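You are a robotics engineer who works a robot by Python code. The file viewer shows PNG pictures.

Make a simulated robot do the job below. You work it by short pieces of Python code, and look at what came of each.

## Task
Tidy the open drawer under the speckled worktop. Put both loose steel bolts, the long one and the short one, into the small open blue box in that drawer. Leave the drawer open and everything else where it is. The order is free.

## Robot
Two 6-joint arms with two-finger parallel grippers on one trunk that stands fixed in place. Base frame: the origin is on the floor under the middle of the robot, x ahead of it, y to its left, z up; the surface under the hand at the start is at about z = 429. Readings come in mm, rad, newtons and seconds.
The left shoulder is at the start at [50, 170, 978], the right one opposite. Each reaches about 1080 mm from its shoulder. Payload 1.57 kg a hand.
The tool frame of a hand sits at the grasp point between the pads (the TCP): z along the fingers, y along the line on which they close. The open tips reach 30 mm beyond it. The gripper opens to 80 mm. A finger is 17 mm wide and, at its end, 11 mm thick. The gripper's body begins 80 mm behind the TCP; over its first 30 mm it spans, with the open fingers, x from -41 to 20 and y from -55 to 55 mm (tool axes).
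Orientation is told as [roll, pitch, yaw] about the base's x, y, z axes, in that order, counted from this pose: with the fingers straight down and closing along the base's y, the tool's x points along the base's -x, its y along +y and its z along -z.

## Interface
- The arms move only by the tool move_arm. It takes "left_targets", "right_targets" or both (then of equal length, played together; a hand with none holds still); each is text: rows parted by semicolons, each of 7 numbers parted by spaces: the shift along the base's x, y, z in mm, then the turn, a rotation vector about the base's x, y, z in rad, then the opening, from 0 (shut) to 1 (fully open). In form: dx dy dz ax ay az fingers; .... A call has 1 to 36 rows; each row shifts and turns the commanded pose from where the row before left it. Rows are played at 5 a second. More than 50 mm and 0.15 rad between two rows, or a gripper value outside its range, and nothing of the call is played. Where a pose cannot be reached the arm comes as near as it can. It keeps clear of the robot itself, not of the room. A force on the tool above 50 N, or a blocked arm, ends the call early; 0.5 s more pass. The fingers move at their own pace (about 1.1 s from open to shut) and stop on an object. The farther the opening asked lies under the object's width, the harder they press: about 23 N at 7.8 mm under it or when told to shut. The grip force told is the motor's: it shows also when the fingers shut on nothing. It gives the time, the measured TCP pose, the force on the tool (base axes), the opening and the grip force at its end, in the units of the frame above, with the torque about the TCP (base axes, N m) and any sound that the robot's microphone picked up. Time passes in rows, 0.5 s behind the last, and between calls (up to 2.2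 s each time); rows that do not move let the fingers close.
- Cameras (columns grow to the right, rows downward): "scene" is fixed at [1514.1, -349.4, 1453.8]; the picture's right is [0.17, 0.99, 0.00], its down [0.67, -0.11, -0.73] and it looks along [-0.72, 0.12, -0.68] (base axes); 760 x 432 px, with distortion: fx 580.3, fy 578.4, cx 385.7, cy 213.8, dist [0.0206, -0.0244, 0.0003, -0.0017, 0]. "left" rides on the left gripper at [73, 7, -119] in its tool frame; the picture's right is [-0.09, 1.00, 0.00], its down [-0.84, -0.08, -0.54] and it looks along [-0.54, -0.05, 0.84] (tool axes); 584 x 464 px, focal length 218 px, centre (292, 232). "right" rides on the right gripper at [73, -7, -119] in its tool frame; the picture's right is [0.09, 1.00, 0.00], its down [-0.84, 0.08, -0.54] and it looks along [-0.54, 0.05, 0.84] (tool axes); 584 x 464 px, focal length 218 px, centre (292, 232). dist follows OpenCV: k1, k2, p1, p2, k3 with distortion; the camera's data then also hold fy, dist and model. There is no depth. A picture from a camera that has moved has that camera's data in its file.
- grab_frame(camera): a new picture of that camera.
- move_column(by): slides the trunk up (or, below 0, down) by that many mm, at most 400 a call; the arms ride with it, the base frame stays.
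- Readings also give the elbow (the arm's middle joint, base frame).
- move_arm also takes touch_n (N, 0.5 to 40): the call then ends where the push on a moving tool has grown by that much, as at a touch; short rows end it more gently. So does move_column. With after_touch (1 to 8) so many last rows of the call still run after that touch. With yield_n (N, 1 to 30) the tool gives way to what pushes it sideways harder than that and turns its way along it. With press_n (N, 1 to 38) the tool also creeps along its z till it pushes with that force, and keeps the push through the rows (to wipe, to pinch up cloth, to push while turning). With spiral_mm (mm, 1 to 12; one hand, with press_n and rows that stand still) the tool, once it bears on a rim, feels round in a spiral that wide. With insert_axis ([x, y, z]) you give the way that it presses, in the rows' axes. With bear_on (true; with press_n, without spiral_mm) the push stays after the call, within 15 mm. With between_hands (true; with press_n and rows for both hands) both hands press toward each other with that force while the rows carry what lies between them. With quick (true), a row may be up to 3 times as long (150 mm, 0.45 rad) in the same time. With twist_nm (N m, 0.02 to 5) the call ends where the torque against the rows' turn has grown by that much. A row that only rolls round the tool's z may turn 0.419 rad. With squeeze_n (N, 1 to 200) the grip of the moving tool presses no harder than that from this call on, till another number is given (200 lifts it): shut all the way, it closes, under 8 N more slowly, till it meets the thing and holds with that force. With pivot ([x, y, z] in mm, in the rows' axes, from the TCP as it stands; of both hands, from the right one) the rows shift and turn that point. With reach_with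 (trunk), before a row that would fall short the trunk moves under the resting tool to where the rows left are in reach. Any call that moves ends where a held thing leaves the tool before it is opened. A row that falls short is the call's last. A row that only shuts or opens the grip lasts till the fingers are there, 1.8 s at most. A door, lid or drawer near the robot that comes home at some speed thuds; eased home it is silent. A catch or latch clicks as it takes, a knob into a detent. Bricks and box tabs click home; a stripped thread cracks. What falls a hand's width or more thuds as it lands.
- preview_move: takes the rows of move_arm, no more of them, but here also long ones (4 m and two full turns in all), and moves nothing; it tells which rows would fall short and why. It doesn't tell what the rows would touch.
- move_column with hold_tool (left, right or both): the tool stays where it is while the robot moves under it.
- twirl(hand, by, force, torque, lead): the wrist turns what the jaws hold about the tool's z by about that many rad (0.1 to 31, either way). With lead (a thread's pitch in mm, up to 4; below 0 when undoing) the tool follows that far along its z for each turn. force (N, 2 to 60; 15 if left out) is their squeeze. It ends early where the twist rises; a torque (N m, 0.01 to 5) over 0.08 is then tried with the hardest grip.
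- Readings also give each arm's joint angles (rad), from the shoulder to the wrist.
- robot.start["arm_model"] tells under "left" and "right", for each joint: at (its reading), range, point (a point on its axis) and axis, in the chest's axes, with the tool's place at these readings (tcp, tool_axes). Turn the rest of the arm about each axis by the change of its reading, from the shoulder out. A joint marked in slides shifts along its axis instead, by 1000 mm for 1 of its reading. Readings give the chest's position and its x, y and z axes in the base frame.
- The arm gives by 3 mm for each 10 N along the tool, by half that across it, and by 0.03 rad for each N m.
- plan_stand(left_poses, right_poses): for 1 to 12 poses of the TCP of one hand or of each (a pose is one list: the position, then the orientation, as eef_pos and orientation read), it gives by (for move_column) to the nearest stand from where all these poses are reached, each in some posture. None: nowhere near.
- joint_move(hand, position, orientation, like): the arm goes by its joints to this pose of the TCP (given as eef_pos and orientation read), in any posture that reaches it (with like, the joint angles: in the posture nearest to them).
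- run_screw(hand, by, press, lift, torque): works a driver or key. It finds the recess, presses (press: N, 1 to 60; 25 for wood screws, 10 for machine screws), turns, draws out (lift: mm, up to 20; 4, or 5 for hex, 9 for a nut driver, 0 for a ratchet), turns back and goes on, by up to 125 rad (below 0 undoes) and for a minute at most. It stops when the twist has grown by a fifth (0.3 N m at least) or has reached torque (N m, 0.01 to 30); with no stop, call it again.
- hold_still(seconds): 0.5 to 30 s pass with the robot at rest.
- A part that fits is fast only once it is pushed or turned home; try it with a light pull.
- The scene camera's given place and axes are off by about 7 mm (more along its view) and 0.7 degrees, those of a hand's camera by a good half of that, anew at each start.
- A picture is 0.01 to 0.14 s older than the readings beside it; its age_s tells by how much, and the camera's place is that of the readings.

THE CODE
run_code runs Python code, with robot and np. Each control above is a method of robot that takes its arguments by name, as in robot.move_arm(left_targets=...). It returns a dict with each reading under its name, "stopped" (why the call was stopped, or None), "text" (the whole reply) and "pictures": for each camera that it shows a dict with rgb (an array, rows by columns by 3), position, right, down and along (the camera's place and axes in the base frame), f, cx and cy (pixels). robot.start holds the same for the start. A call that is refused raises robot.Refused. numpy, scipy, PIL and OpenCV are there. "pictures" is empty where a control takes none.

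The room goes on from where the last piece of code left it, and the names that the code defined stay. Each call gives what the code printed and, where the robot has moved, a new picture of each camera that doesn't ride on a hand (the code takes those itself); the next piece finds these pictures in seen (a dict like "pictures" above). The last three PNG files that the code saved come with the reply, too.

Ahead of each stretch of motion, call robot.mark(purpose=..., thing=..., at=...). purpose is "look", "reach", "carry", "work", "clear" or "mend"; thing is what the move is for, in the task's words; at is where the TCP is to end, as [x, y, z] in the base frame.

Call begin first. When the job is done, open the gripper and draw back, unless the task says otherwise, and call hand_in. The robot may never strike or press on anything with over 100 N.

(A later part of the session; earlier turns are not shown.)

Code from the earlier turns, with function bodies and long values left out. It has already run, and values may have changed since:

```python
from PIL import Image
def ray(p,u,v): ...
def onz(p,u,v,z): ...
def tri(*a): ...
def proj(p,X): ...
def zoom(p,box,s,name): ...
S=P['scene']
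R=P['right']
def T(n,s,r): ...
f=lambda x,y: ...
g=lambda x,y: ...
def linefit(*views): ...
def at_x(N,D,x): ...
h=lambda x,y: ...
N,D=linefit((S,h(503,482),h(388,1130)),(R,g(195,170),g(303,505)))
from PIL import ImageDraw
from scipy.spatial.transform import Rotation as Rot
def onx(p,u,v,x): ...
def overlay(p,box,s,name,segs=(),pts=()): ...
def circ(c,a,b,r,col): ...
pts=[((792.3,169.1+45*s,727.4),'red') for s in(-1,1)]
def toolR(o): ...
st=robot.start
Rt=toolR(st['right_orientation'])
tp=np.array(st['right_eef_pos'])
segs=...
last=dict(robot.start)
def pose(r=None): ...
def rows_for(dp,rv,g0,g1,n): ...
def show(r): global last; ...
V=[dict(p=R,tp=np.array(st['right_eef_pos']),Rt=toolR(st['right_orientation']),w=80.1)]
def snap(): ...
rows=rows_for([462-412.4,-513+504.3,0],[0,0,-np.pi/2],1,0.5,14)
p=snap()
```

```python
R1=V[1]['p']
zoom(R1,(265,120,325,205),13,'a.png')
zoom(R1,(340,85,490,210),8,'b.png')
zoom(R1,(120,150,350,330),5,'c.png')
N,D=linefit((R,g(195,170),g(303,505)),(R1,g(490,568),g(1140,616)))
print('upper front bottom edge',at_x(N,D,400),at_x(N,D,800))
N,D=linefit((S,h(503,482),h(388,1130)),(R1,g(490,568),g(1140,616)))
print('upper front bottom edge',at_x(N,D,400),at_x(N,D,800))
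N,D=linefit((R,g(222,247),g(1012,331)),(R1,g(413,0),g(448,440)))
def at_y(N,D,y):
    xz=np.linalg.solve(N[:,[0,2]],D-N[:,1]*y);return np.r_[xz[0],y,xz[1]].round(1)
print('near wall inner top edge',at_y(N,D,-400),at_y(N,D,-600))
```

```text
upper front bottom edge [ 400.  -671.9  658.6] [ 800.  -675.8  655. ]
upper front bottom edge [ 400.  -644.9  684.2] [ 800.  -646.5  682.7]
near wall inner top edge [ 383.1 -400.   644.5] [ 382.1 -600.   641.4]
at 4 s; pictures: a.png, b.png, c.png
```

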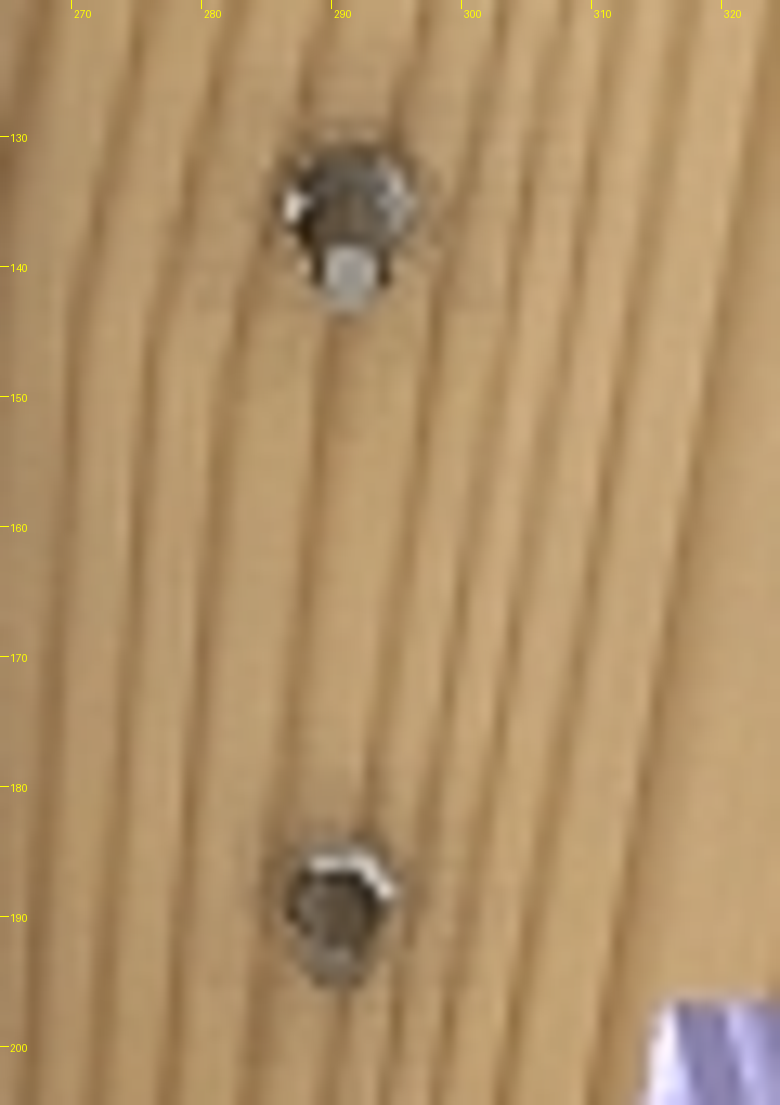

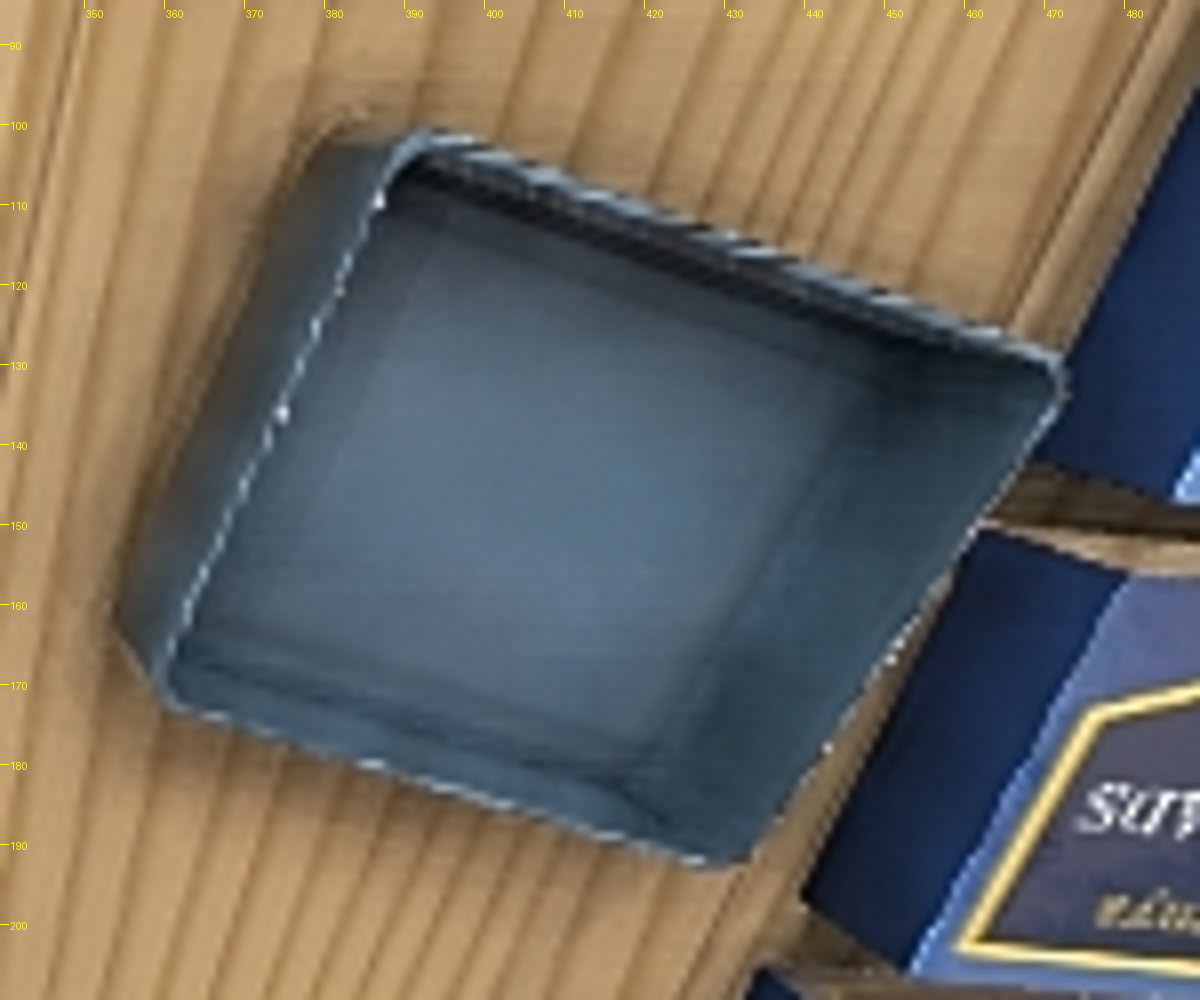

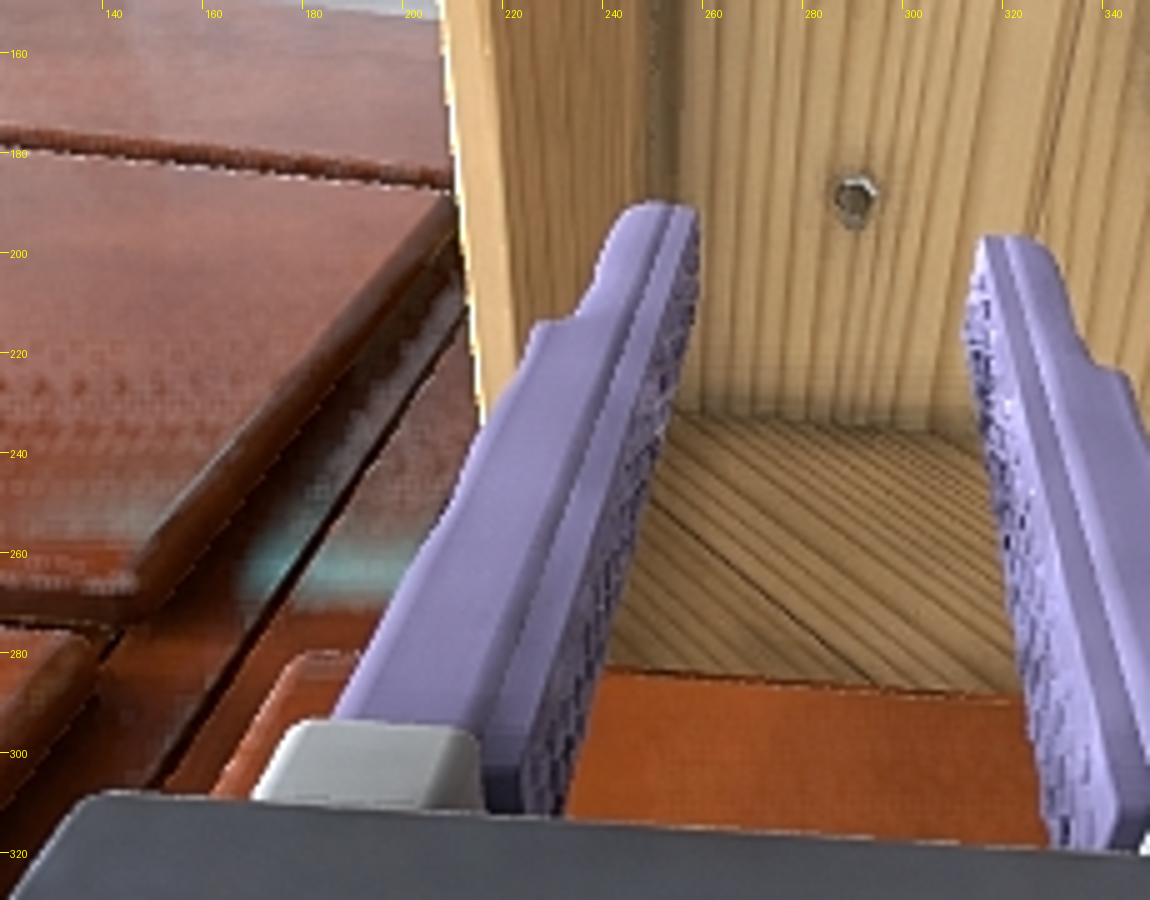

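```python
from scipy.optimize import least_squares
def corr(p,e):
    M=np.c_[p['right'],p['down'],p['along']];U,_,Wt=np.linalg.svd(M);M=U@Wt
    M2=M@Rot.from_rotvec(e[3:]).as_matrix();q=dict(p);q['position']=np.array(p['position'])+M@e[:3]
    q['right'],q['down'],q['along']=M2.T;return q
OBS={ # name: {view: uv}
'long top':{'S':(245.7,227.8),0:(282.3,170.5),1:(291.3,140.7)},
'long foot':{'S':(249,241.3),0:(283,162.7),1:(291.4,134.8)},
'short top':{'S':(202.5,241),0:(227.3,166.5),1:(290.4,193.3)},
'short foot':{'S':(204.8,249),0:(230.3,162),1:(290.7,188.6)},
'box n-':{'S':f(472,601),0:(258.7,228.5),1:(360,171)},
'box n+':{'S':f(678,603),0:(308.7,239.5),1:(392,102)},
'box f-':{'S':f(411,825),0:(247.3,277.3),1:(431,192)},
'box f+':{'S':f(634,829),0:(291.3,285.7),1:(472,131)},
'knot':{'S':f(700,453),0:g(652,316),1:g(571,158)},
'pack1':{'S':f(793,866),0:(318,296),1:g(1045,155)},
'pack2':{'S':f(590,890),0:(281.5,295.3),1:g(975,293)},
'pack3':{'S':f(560,898),0:(276,294.5),1:g(960,311)},
'pack4':{'S':f(348,924),0:(238.7,291.7),1:g(907,412)},
'upper corner':{'S':(172,128),0:g(187,143),1:(179,281)},
}
FING=[(0,(8.5,-40,30),(231,189)),(0,(-8.5,-40,30),(232,208)),(0,(8.5,40,30),(343,199)),(0,(-8.5,40,30),(338.5,218)),
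      (1,(8.5,-20,30),(258.5,191)),(1,(-8.5,-20,30),(259,210)),(1,(8.5,20,30),(315,196.7)),(1,(-8.5,20,30),(312,215.5))]
FLINE=[(0,(8.5,-40),(164,301)),(0,(8.5,40),(397,315)),(1,(8.5,-20),(223.5,303)),(1,(8.5,20),(342.5,309))]
SK=[((792.3,124,727.4),(575.5,215.5)),((792.3,214,727.4),(622,210)),((792.3,170-38,977),(619.5,96.5))]
def bundle():
    names=list(OBS)
    cam=lambda k:S if k=='S' else V[k]['p']
    x0=np.r_[np.zeros(12),np.concatenate([tri(*[(cam(k),*uv) for k,uv in OBS[n].items()])[0] for n in names])]
    def res(x):
        C={k:corr(V[k]['p'],x[:6]) for k in range(len(V))};C['S']=corr(S,x[6:12])
        r=[x[:3]/3,x[3:6]/0.005,x[6:9]/np.array([5,5,9]),x[9:12]/0.009]
        X=dict(zip(names,x[12:].reshape(-1,3)))
        for n in names:
            for k,uv in OBS[n].items(): r.append((proj(C[k],X[n])-uv)/(2.5 if n in('upper corner','knot') else 0.7))
        for k,t,uv in FING: r.append((proj(C[k],V[k]['tp']+V[k]['Rt']@np.array(t))-uv)/1.5)
        for k,t,uv in FLINE:
            a,b=[proj(C[k],V[k]['tp']+V[k]['Rt']@np.array([*t,z])) for z in(30,-70)];d=(b-a)/np.linalg.norm(b-a);e=np.array(uv)-a
            r.append([(d[0]*e[1]-d[1]*e[0])/2.5])
        for Xk,uv in SK: r.append((proj(C['S'],Xk)-uv)/1.5)
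        for b in('long','short'): r.append((X[b+' top']-X[b+' foot'])[:2]/0.7)
        r.append([(X['long foot'][2]-433)/4,(X['short foot'][2]-433)/4])
        return np.concatenate(r)
    s=least_squares(res,x0,loss='soft_l1',x_scale=np.r_[[1]*3,[.002]*3,[1]*3,[.002]*3,np.ones(len(x0)-12)])
    x=s.x;X=dict(zip(names,x[12:].reshape(-1,3)))
    C={k:corr(V[k]['p'],x[:6]) for k in range(len(V))};C['S']=corr(S,x[6:12])
    print('cost',s.cost,'hand',x[:6].round(4),'scene',x[6:12].round(4))
    for n in names: print(n,X[n].round(1),{k:(proj(C[k],X[n])-uv).round(1).tolist() for k,uv in OBS[n].items()})
    print([ (proj(C[k],V[k]['tp']+V[k]['Rt']@np.array(t))-uv).round(1).tolist() for k,t,uv in FING])
    return x,X,C
x,X,C=bundle()
N,D=linefit((C[0],g(195,170),g(303,505)),(C[1],g(490,568),g(1140,616)))
print('upper front bottom edge',at_x(N,D,400),at_x(N,D,800))
N,D=linefit((C['S'],h(503,482),h(388,1130)),(C[1],g(490,568),g(1140,616)))
print('upper front bottom edge',at_x(N,D,400),at_x(N,D,800))
N,D=linefit((C[0],g(222,247),g(1012,331)),(C[1],g(413,0),g(448,440)))
print('near wall inner top edge',at_y(N,D,-400),at_y(N,D,-600))
N,D=linefit((C[0],g(222,247),g(1012,331)),(C['S'],h(505,488),h(1025,443)))
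print('near wall inner top edge',at_y(N,D,-400),at_y(N,D,-600))
print(tri((C['S'],*f(935,25)),(C[0],*g(1160,258))))
```

```text
cost 22.27198592358431 hand [ 2.9311e+00  1.5132e+00  1.9504e+00 -3.8000e-03  8.6000e-03 -2.5000e-03] scene [-5.39740e+00 -1.18610e+00  1.11864e+01  1.80000e-03  1.20000e-03
 -7.90000e-03]
long top [ 464.6 -510.9  480.9] {'S': [0.5, -0.5], 0: [-0.5, -0.4], 1: [0.3, -0.5]}
long foot [ 464.4 -510.6  432.8] {'S': [0.3, 0.1], 0: [-0.3, 0.1], 1: [0.1, 0.5]}
short top [ 473.5 -615.4  460.3] {'S': [0.1, -0.0], 0: [-0.3, -0.3], 1: [0.2, 0.0]}
short foot [ 473.5 -615.6  432.9] {'S': [0.1, -0.1], 0: [-0.1, 0.2], 1: [-0.0, -0.2]}
box n- [ 595.2 -550.5  480. ] {'S': [-0.2, -0.0], 0: [0.3, -0.1], 1: [0.1, 0.0]}
box n+ [ 615.  -438.9  479.5] {'S': [-0.4, 0.2], 0: [0.4, 0.3], 1: [-0.2, -0.1]}
box f- [ 743.8 -576.4  478.8] {'S': [-0.5, -0.0], 0: [0.4, -0.1], 1: [0.0, -0.1]}
box f+ [ 764.  -465.   478.1] {'S': [-0.2, -0.0], 0: [-0.2, -0.2], 1: [0.1, -0.2]}
knot [ 445.8 -425.1  431.1] {'S': [-0.1, -0.1], 0: [0.4, -0.4], 1: [0.5, 0.2]}
pack1 [ 799.1 -387.6  476.9] {'S': [-0.3, 0.1], 0: [0.3, 0.1], 1: [-0.1, -0.1]}
pack2 [ 800.6 -485.8  481.5] {'S': [0.2, 0.1], 0: [0.5, 0.3], 1: [-0.2, 0.3]}
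pack3 [ 800.  -501.5  477.9] {'S': [-0.1, -0.0], 0: [0.2, -0.5], 1: [0.2, 0.1]}
pack4 [ 800.5 -600.8  479.6] {'S': [0.8, 0.2], 0: [-0.0, 0.6], 1: [-0.5, 0.4]}
upper corner [ 344.1 -641.7  692.1] {'S': [0.9, 2.2], 0: [-0.6, 0.5], 1: [-1.2, -0.4]}
[[-0.5, -2.0], [-0.3, 0.1], [-3.6, -2.1], [-3.8, -1.2], [3.4, 0.9], [2.4, 2.5], [1.1, 0.2], [0.7, 1.4]]
upper front bottom edge [ 400.  -647.   684.5] [ 800.  -645.3  686.1]
upper front bottom edge [ 400.  -644.2  687.1] [ 800.  -643.   688.3]
near wall inner top edge [ 386.2 -400.   638.9] [ 386.3 -600.   635.8]
near wall inner top edge [ 387.1 -400.   634.1] [ 386.5 -600.   634.8]
(array([ 345.8, -255.1,  668.2]), [2.9, 2.9])
at 4 s; pictures: none, as the robot has not moved
```

```python
robot.mark(purpose='reach',thing='long steel bolt',at=[464,-511,487])
show(robot.move_column(by=-270))
p=snap();Image.fromarray(p['rgb']).resize((1168,928),Image.LANCZOS).save('a.png')
zoom(p,(230,140,350,290),8,'b.png')
```

```text
{'stopped': None, 'time_s': 7.5, 'right_eef_pos': [462.4, -512.0, 486.6], 'right_orientation': [-0.005, 0.004, -1.566], 'right_wrist_force': [-0.3, 0.1, -0.7], 'right_torque': [-0.01, 0.01, 0.0], 'right_grip_width': 40.0, 'right_grasp_force': 0.2, 'right_joint angles': [0.693, 0.0, 0.068, 0.068, 0.0, -1.576, 0.873], 'right_elbow': [387.1, -449.2, 706.5], 'chest position': [-0.1, 0.9, 707.1]}
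view 2 [ 454.2 -438.4  607.4]
at 7 s; pictures: scene, a.png, b.png
```

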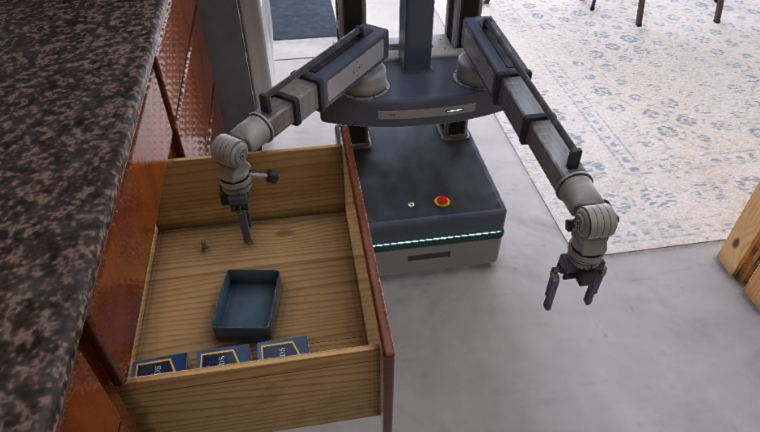

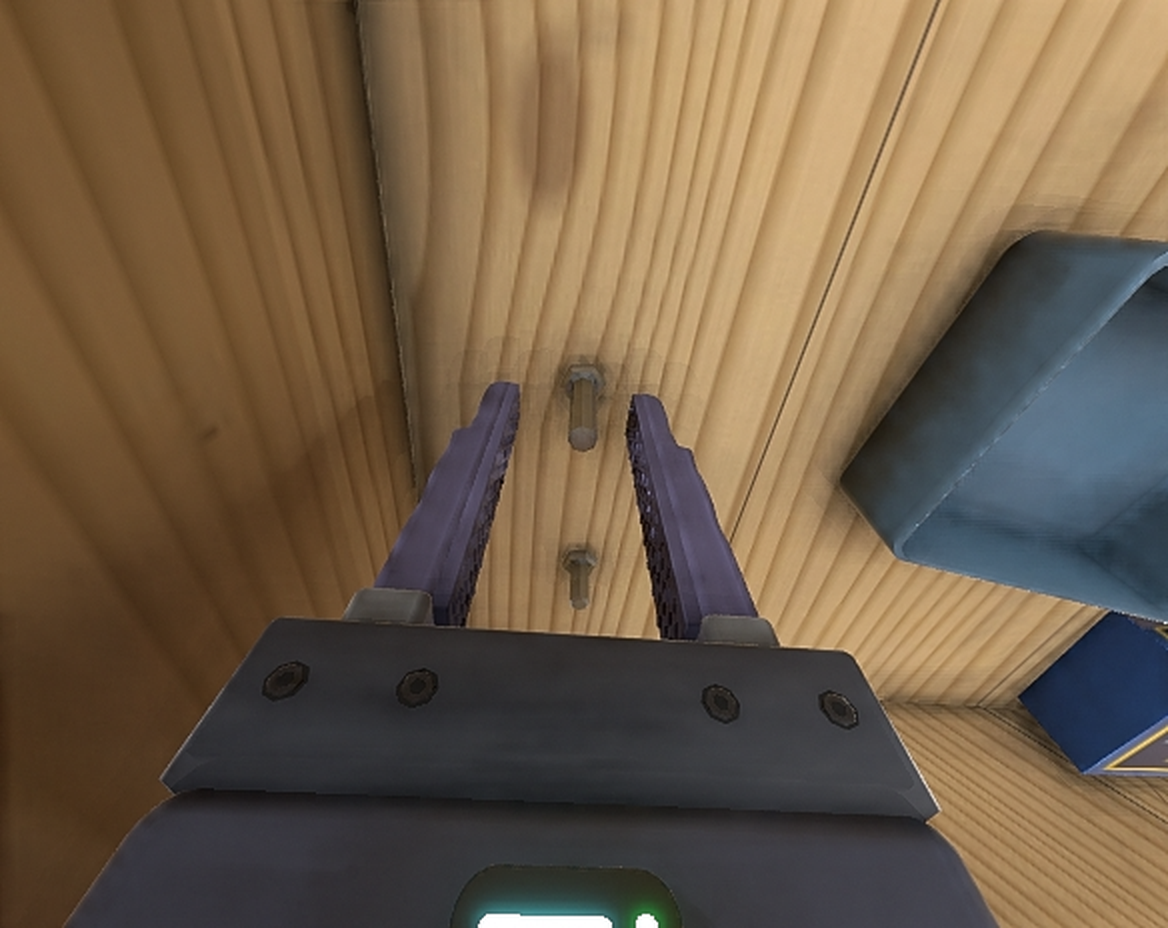

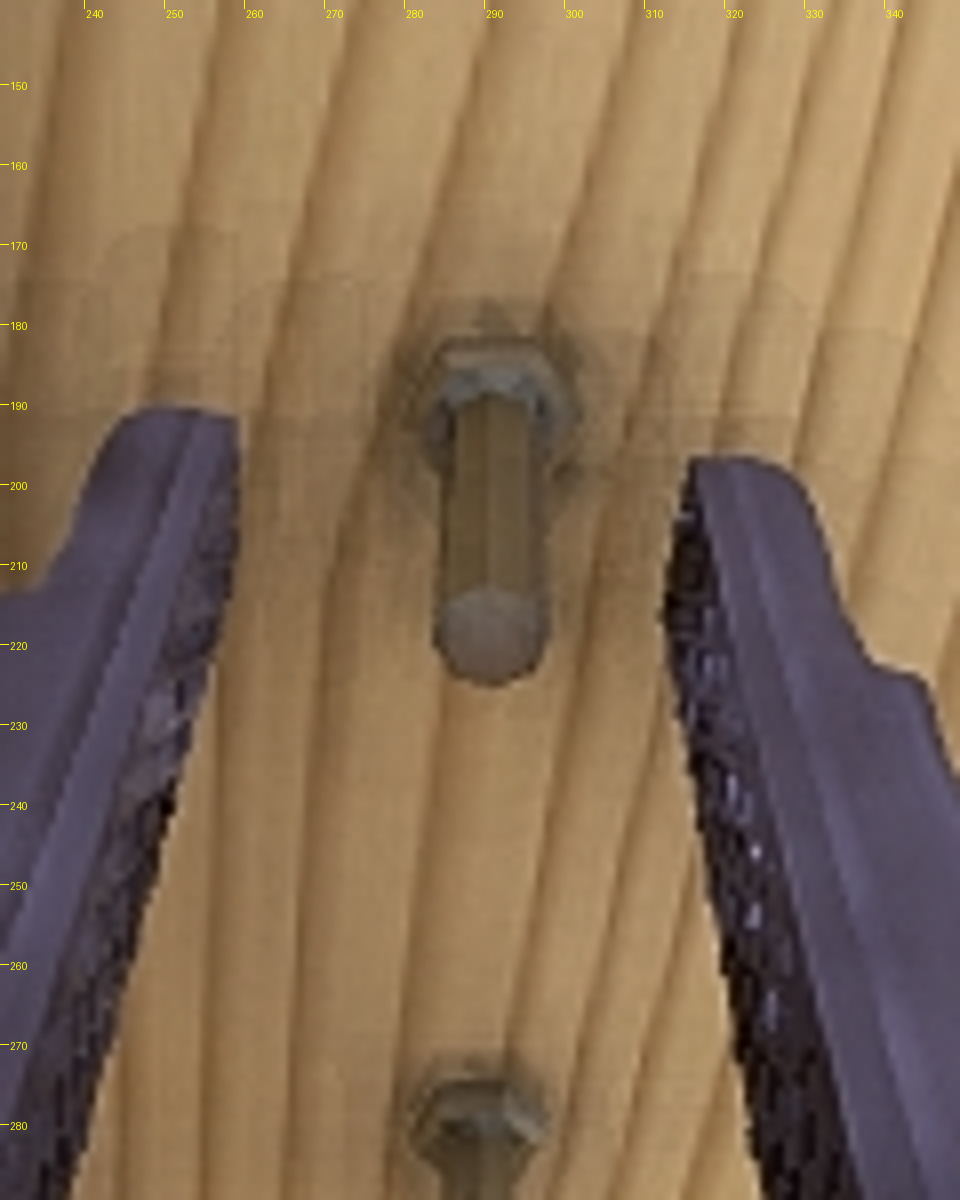

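```python
zoom(p,(265,262,315,312),16,'a.png')
OBS['long top'][2]=(290.8,219)
OBS['long foot'][2]=(291.5,190.3)
OBS['short top'][2]=(289.6,300.5)
OBS['short foot'][2]=(289.3,279.5)
OBS['box n-'][2]=g(899,553)
# tool frame as carried by the camera's own reading
Mc=lambda p:(lambda U,s,W:U@W)(*np.linalg.svd(np.c_[p['right'],p['down'],p['along']]))
Mn=V[0]['Rt'].T@Mc(V[0]['p'])
for v in V:
    Rc=Mc(v['p'])@Mn.T; tc=v['p']['position']-Rc@np.array([73,-7,-119.])
    print(v['tp'],tc.round(1),Rot.from_matrix(Rc@v['Rt'].T).as_rotvec().round(4))
    v['tp_read']=v.get('tp_read',v['tp']);v['tp']=tc;v['Rt']=Rc
x,X,C=bundle()
for n in('long top','long foot'): print(n,'in tool',(V[2]['Rt'].T@(X[n]-V[2]['tp'])).round(1))
```

```text
[ 412.4 -504.3  757. ] [ 412.4 -503.2  758.4] [ 0.  0. -0.]
[ 462.8 -514.   757.1] [ 461.3 -512.6  758.1] [0.0008 0.0024 0.0007]
[ 462.4 -512.   486.6] [ 461.  -511.1  488.2] [-0.0014 -0.0006  0.0001]
cost 14.16684965679379 hand [ 2.7608  1.2528  2.9604 -0.0033  0.0091 -0.0033] scene [-5.20110e+00 -1.19180e+00  1.15588e+01  1.70000e-03  1.20000e-03
 -8.30000e-03]
long top [ 464.4 -510.9  480.7] {'S': [0.4, -0.6], 0: [-0.4, -0.4], 1: [0.2, -0.5], 2: [0.2, -0.0]}
long foot [ 464.5 -510.6  432.2] {'S': [0.3, 0.1], 0: [-0.2, 0.1], 1: [0.2, 0.4], 2: [-0.3, 0.1]}
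short top [ 473.6 -615.3  460.1] {'S': [0.1, -0.1], 0: [-0.3, -0.2], 1: [0.3, 0.0], 2: [-0.1, -0.1]}
short foot [ 473.4 -615.4  431.6] {'S': [0.2, 0.1], 0: [0.1, 0.0], 1: [-0.1, -0.4], 2: [0.2, 0.2]}
box n- [ 595.  -550.4  479.5] {'S': [-0.3, -0.1], 0: [0.2, -0.1], 1: [0.1, 0.1], 2: [-0.0, -0.0]}
box n+ [ 614.7 -438.9  478.8] {'S': [-0.5, 0.2], 0: [0.5, 0.3], 1: [-0.2, -0.1]}
box f- [ 743.5 -576.1  478.1] {'S': [-0.4, -0.0], 0: [0.4, -0.1], 1: [0.0, -0.1]}
box f+ [ 763.7 -464.8  477.2] {'S': [-0.2, -0.0], 0: [-0.2, -0.2], 1: [0.1, -0.2]}
knot [ 445.6 -425.2  430.5] {'S': [-0.2, -0.1], 0: [0.5, -0.5], 1: [0.5, 0.2]}
pack1 [ 798.7 -387.4  476.1] {'S': [-0.3, 0.1], 0: [0.3, 0.2], 1: [-0.1, -0.1]}
pack2 [ 800.3 -485.6  480.7] {'S': [0.2, 0.1], 0: [0.5, 0.3], 1: [-0.2, 0.3]}
pack3 [ 799.7 -501.3  477. ] {'S': [-0.1, -0.0], 0: [0.2, -0.5], 1: [0.2, 0.1]}
pack4 [ 800.2 -600.5  478.8] {'S': [0.8, 0.2], 0: [-0.1, 0.6], 1: [-0.5, 0.4]}
upper corner [ 344.4 -641.5  691.6] {'S': [1.0, 2.2], 0: [-0.6, 0.5], 1: [-1.2, -0.4]}
[[0.4, -1.0], [0.5, 1.3], [-1.3, -0.9], [-1.7, 0.2], [1.1, -0.4], [0.2, 1.6], [-0.2, -1.1], [-0.7, 0.5]]
long top in tool [0.2 3.4 7.5]
long foot in tool [ 0.3  3.7 55.9]
at 7 s; pictures: a.png
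```

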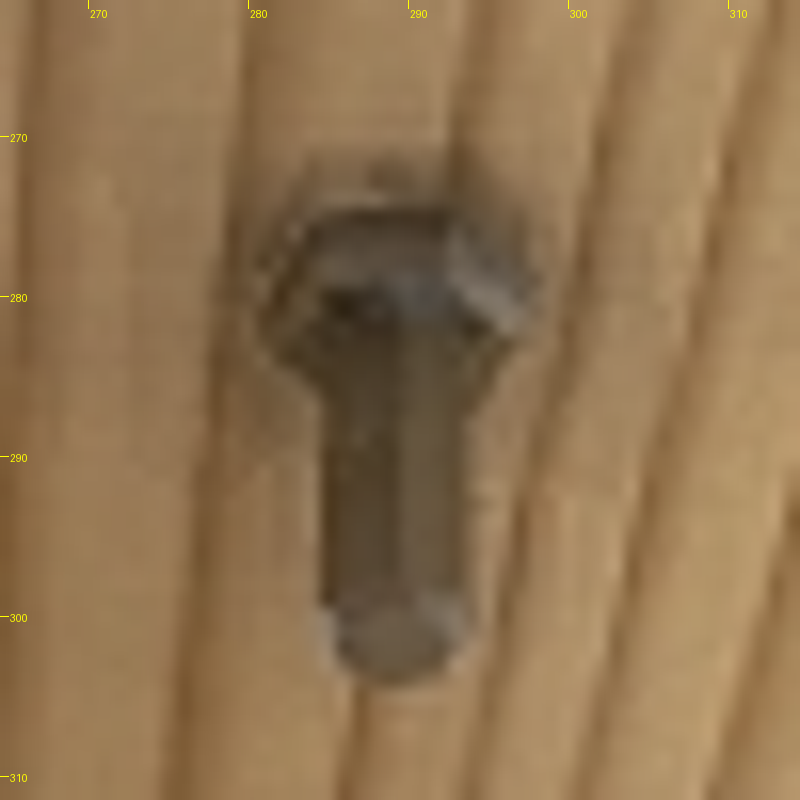

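```python
robot.mark(purpose='reach',thing='long steel bolt',at=[466,-512,487])
show(robot.move_arm(right_targets='2 0.1 0 0 0 0 0.42;1.5 0.1 0 0 0 0 0.32;0 0 0 0 0 0 0.22;0 0 0 0 0 0 0',squeeze_n=16))
p=snap();zoom(p,(230,140,350,290),7,'b.png')
```

```text
{'stopped': None, 'time_s': 9.4, 'right_eef_pos': [465.5, -511.7, 486.0], 'right_orientation': [-0.004, -0.003, -1.574], 'right_wrist_force': [-0.7, -0.3, 0.8], 'right_mean force': [-0.36, 0.15, 0.2], 'right_torque': [0.01, 0.0, -0.02], 'right_grip_width': 8.9, 'right_grasp_force': 14.5, 'right_joint angles': [0.688, 0.0, 0.07, 0.07, -0.005, -1.571, 0.887], 'right_elbow': [390.8, -445.6, 705.8], 'chest position': [-0.1, 0.9, 707.1]}
view 3 [ 459.8 -438.5  606.8]
at 9 s; pictures: scene, b.png
```

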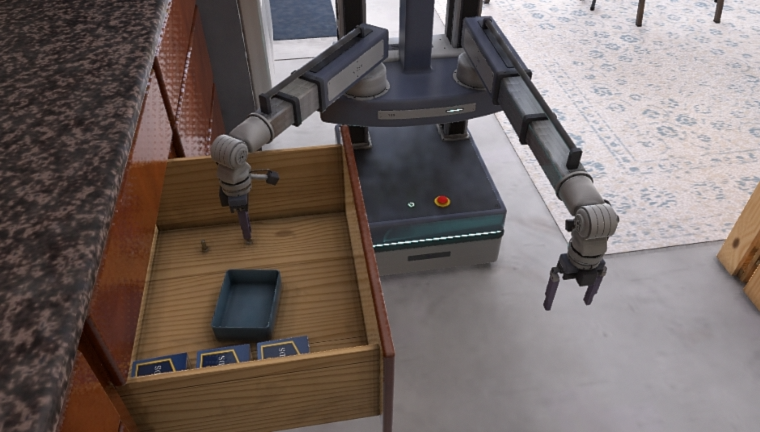

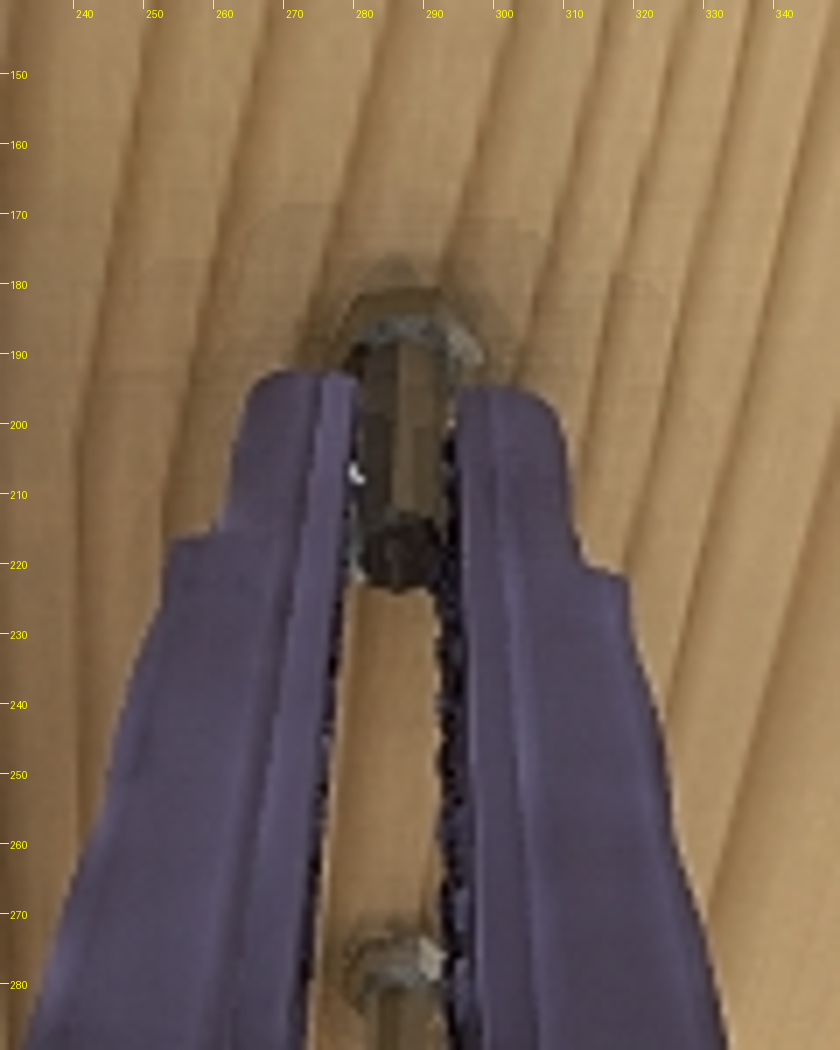

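```python
zpick=last['right_eef_pos'][2]
robot.mark(purpose='carry',thing='long steel bolt',at=[708,-510,490])
show(robot.move_column(by=72))
assert last['stopped'] is None and last['right_grip_width']>6
tp,_=pose()
show(robot.move_arm(right_targets=rows_for([708-tp[0],-510-tp[1],0],[0,0,0],0,0,9)))
p=snap();Image.fromarray(p['rgb']).resize((1168,928),Image.LANCZOS).save('a.png')
```

```text
{'stopped': None, 'time_s': 10.8, 'right_eef_pos': [465.0, -513.4, 558.7], 'right_orientation': [-0.004, -0.003, -1.574], 'right_wrist_force': [0.4, 0.1, -0.1], 'right_torque': [0.01, 0.02, -0.02], 'right_grip_width': 8.9, 'right_grasp_force': 14.2, 'right_joint angles': [0.688, 0.0, 0.07, 0.07, -0.005, -1.571, 0.887], 'right_elbow': [386.4, -448.8, 778.0], 'chest position': [1.6, 0.4, 778.7]}
{'stopped': 'stopped in row 4 (right hand): the held thing left the tool; the commanded pose is now the measured one', 'time_s': 11.9, 'right_eef_pos': [499.4, -511.2, 559.7], 'right_orientation': [-0.001, -0.006, -1.573], 'right_wrist_force': [-0.3, -0.4, 0.5], 'right_torque': [0.01, 0.0, 0.0], 'right_grip_width': 0.1, 'right_grasp_force': 3.7, 'right_joint angles': [0.648, 0.0, 0.082, 0.082, -0.003, -1.567, 0.927], 'right_elbow': [416.9, -450.3, 780.7], 'chest position': [1.6, 0.4, 778.7]}
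view 4 [ 493.2 -437.9  678. ]
at 12 s; pictures: scene, a.png
```

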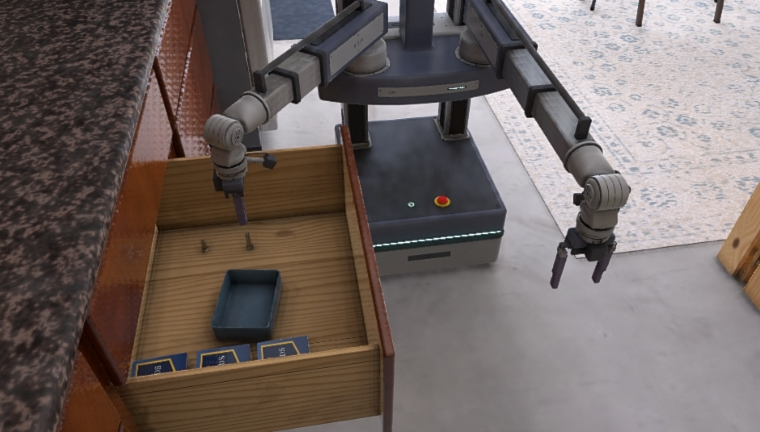

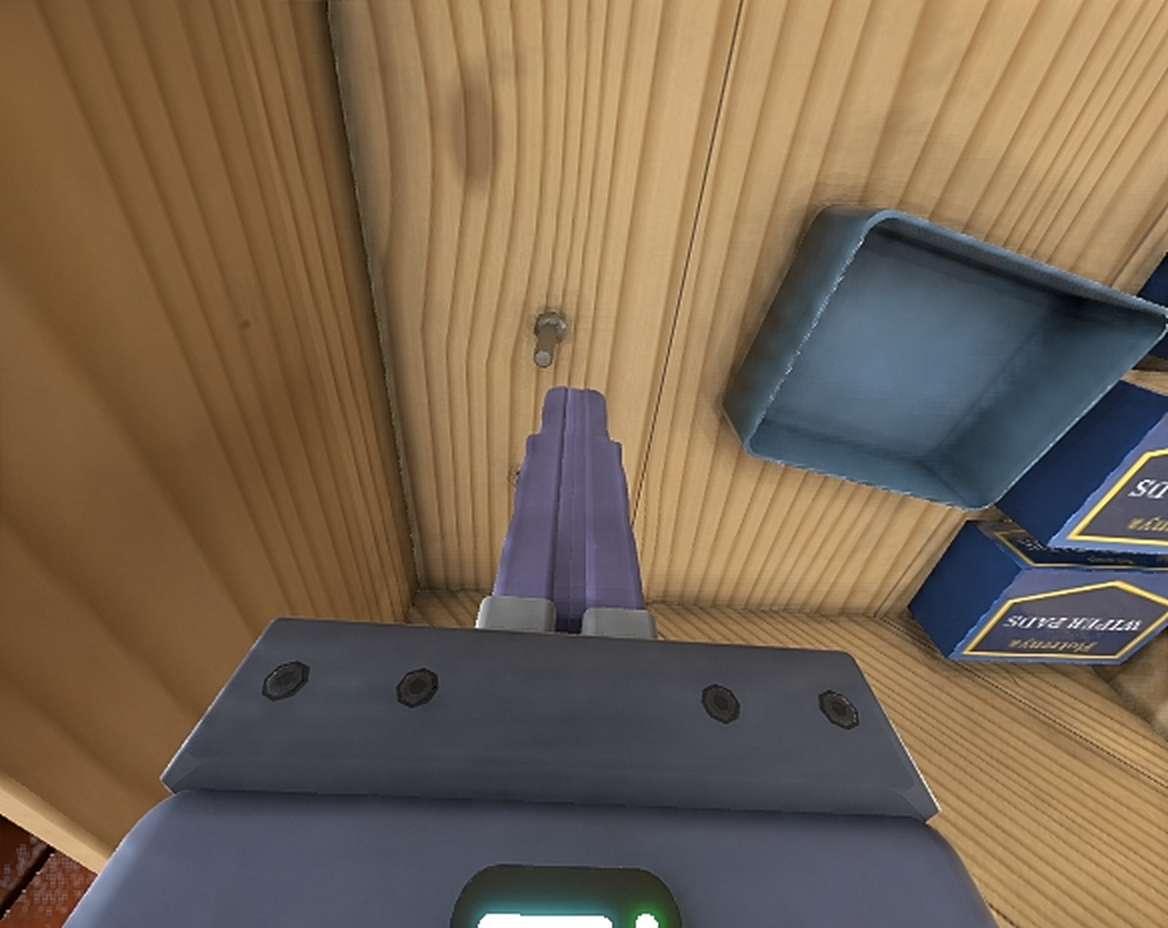

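```python
print(last['text'])
def fixview(v):
    Rc=Mc(v['p'])@Mn.T; tc=v['p']['position']-Rc@np.array([73,-7,-119.]); v['tp_read']=v.get('tp_read',v['tp']);v['tp']=tc;v['Rt']=Rc
    return corr(v['p'],x[:6])
for k in (3,4): C[k]=fixview(V[k]); print(V[k]['tp_read'],V[k]['tp'])
zoom(V[4]['p'],(245,145,305,205),14,'a.png')
zoom(seen['scene'],(190,215,270,265),14,'b.png')
```

```text
time_s: 11.9
left_eef_pos: [793.2, 169.1, 559.1]
left_orientation: [0.001, 0.002, -0.001]
left_wrist_force: [0.2, -0.3, -0.5]
left_torque: [-0.03, 0.0, 0.01]
left_grip_width: 79.9
left_grasp_force: 0.1
left_joint angles: [0.0, 0.0, 0.162, 0.18, 0.0, -1.571, 0.0]
left_elbow: [694.5, 170.9, 779.2]
right_eef_pos: [499.4, -511.2, 559.7]
right_orientation: [-0.001, -0.006, -1.573]
right_wrist_force: [-0.3, -0.4, 0.5]
right_torque: [0.01, 0.0, 0.0]
right_grip_width: 0.1
right_grasp_force: 3.7
right_joint angles: [0.648, 0.0, 0.082, 0.082, -0.003, -1.567, 0.927]
right_elbow: [416.9, -450.3, 780.7]
right joints allow a turn about the tool's z of: [2.094, -3.84]
trunk travel left (down, up): [-285.0, 685.0]
chest position: [1.6, 0.4, 778.7]
chest axes: [[1.0, 0.0001, -0.0006], [-0.0001, 1.0, 0.0005], [0.0006, -0.0005, 1.0]]
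stopped in row 4 (right hand): the held thing left the tool; the commanded pose is now the measured one
[ 465.5 -511.7  486. ] [ 465.7770189  -511.86022001  487.96585775]
[ 499.4 -511.2  559.7] [ 499.65008525 -511.40576895  559.28058991]
at 12 s; pictures: a.png, b.png
```

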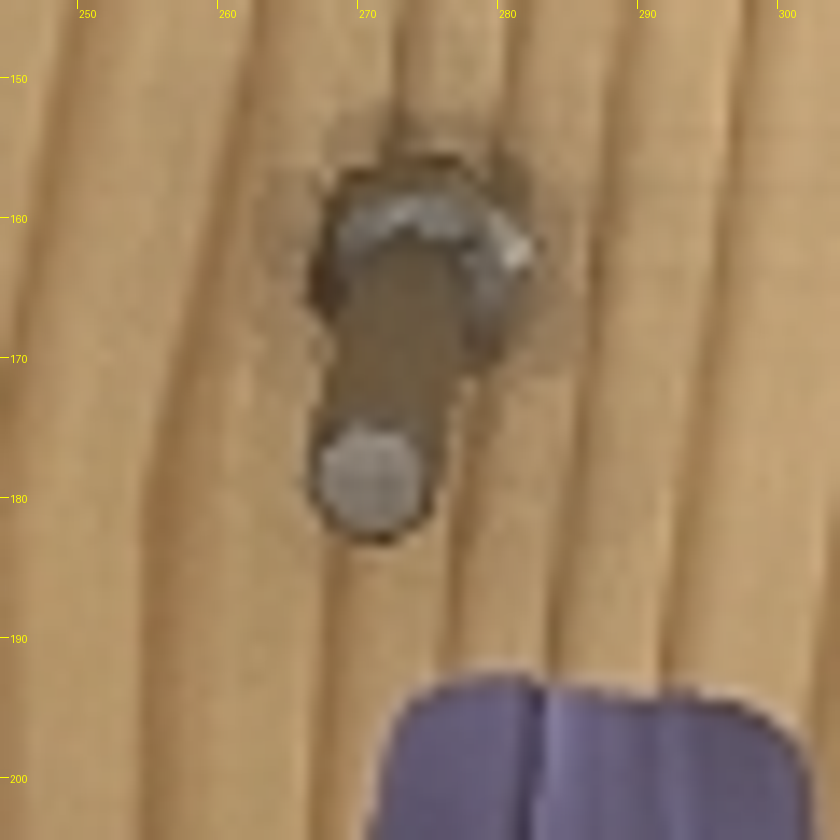

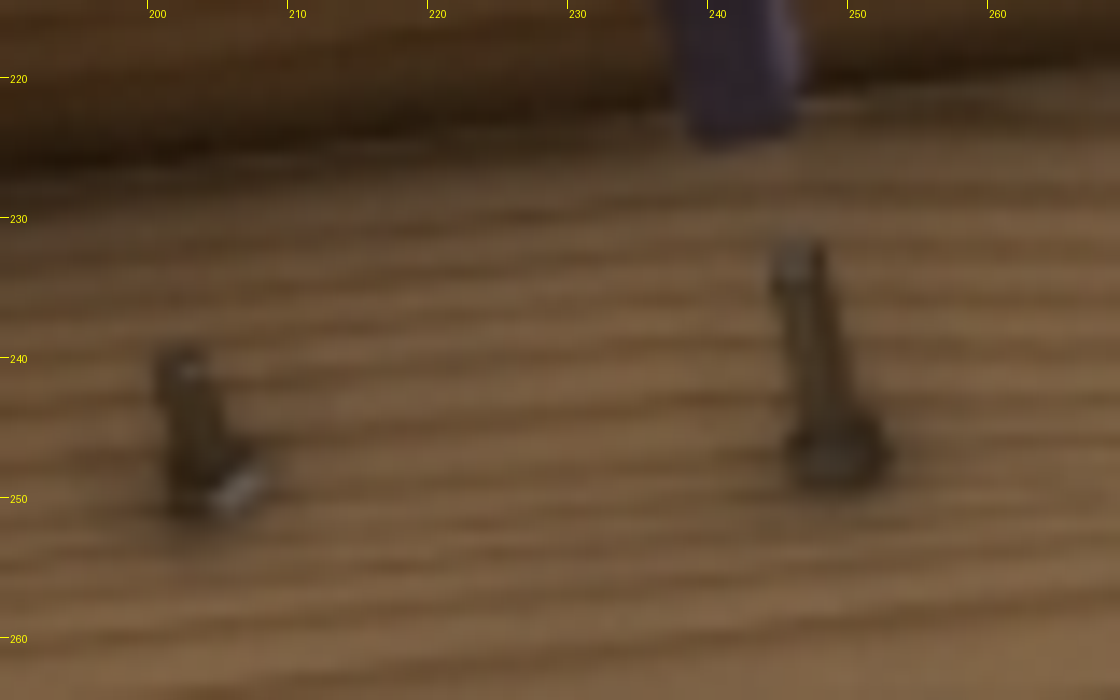

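```python
a=tri((C['S'],246.2,233.2),(C[4],271,179));b=tri((C['S'],249.3,246.6),(C[4],274.5,163.3))
print(a,b,onz(C[4],271,179,480.7),onz(C[4],274.5,163.3,432))
B=(onz(C[4],271,179,480.7)+onz(C[4],274.5,163.3,432))/2
robot.mark(purpose='mend',thing='long steel bolt',at=[float(B[0]),float(B[1]),477])
d=B-V[4]['tp'];print(d)
show(robot.move_arm(right_targets=rows_for([d[0],d[1],0],[0,0,0],0.1,0.42,4),squeeze_n=200))
show(robot.move_column(by=-82))
p=snap();C[5]=fixview(V[5]);print(V[5]['tp']);zoom(p,(230,140,350,290),8,'b.png')
```

```text
(array([ 484.5, -511. ,  480.2]), [0.4, 0.4]) (array([ 484.6, -510. ,  434.5]), [0.1, 0.1]) [ 484.4067276  -511.26019908  480.7       ] [ 484.53808344 -510.57699441  432.        ]
[ -15.17767973    0.4871722  -102.93058991]
{'stopped': None, 'time_s': 13.1, 'right_eef_pos': [484.9, -510.9, 558.7], 'right_orientation': [-0.001, -0.004, -1.573], 'right_wrist_force': [0.2, 0.2, -0.1], 'right_torque': [0.0, -0.02, 0.03], 'right_grip_width': 33.9, 'right_grasp_force': 0.1, 'right_joint angles': [0.663, 0.0, 0.075, 0.075, -0.003, -1.569, 0.909], 'right_elbow': [408.4, -447.5, 779.2], 'chest position': [1.6, 0.4, 778.7]}
{'stopped': None, 'time_s': 14.6, 'right_eef_pos': [484.7, -511.1, 476.9], 'right_orientation': [-0.001, -0.004, -1.573], 'right_wrist_force': [0.3, -0.2, -0.1], 'right_torque': [-0.01, 0.0, -0.03], 'right_grip_width': 33.9, 'right_grasp_force': 0.1, 'right_joint angles': [0.663, 0.0, 0.077, 0.077, -0.003, -1.569, 0.911], 'right_elbow': [404.7, -447.7, 698.2], 'chest position': [-0.5, -0.4, 697.5]}
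view 5 [ 478.1 -437.8  596.1]
[ 484.30214367 -511.17258787  477.2850314 ]
at 15 s; pictures: scene, b.png
```

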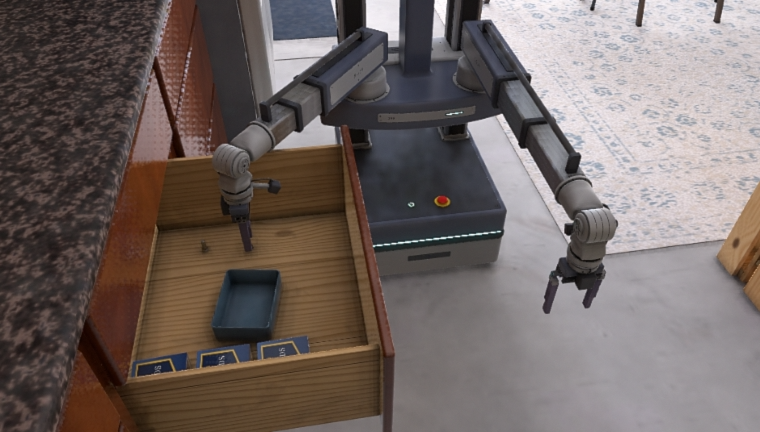

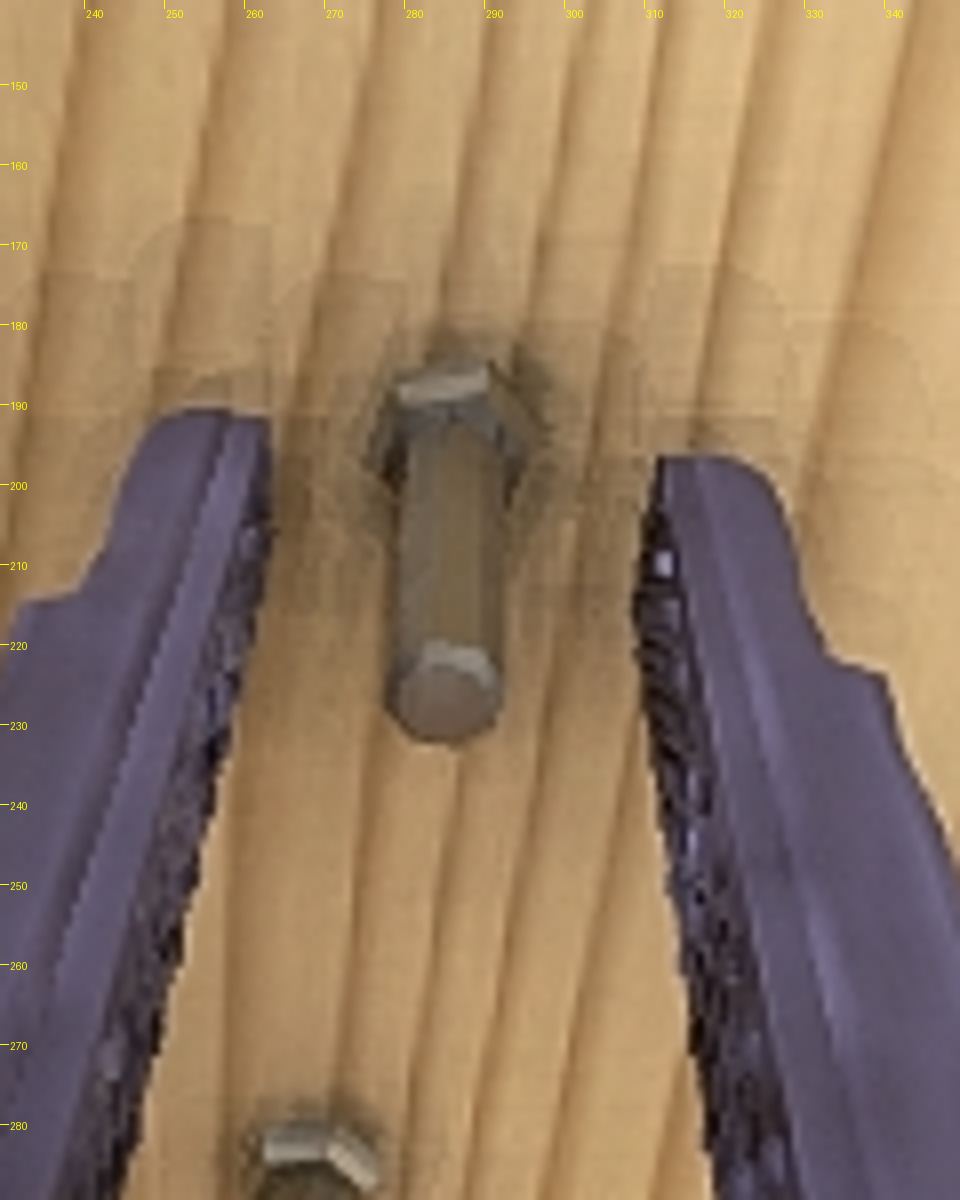

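```python
robot.mark(purpose='mend',thing='long steel bolt',at=[484.7,-511,477])
show(robot.move_arm(right_targets='0 0 0 0 0 0 0.25;0 0 0 0 0 0 0'))
p=snap();C[6]=fixview(V[6]);zoom(p,(230,140,350,290),6,'b.png')
sc=corr(robot.grab_frame(camera='scene')['pictures']['scene'],x[6:12])
a=last['right_joint angles'][0];q=last['right_joint angles'][2]*1000;zc=last['chest position'][2]
u=np.array([np.cos(a),-np.sin(a),0]);w=np.array([np.sin(a),np.cos(a),0]);o=np.array([50,-170,zc]);ez=np.array([0,0,1.])
def sq(L,hw,hh,col):
    c=[o+L*u+sw*hw*w+sz*hh*ez for sw,sz in[(1,1),(1,-1),(-1,-1),(-1,1)]];return [(c[i],c[(i+1)%4],col) for i in range(4)]
segs=sq(280,42,42,'red')+sq(280+q,34,34,'lime')+sq(300+2*q,26,26,'cyan')
overlay(sc,(200,10,420,200),6,'a.png',segs,[((346,-255,668),'yellow')])
```

```text
{'stopped': None, 'time_s': 15.8, 'right_eef_pos': [484.2, -511.3, 476.9], 'right_orientation': [-0.002, -0.001, -1.575], 'right_wrist_force': [0.9, 0.7, 0.0], 'right_mean force': [0.06, -0.16, 0.19], 'right_torque': [0.0, 0.0, -0.02], 'right_grip_width': 9.1, 'right_grasp_force': 22.8, 'right_joint angles': [0.665, 0.0, 0.077, 0.077, -0.003, -1.571, 0.909], 'right_elbow': [404.7, -447.7, 698.2], 'chest position': [-0.5, -0.4, 697.5]}
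view 6 [ 477.7 -438.2  596.1]
at 16 s; pictures: scene, b.png, a.png
```

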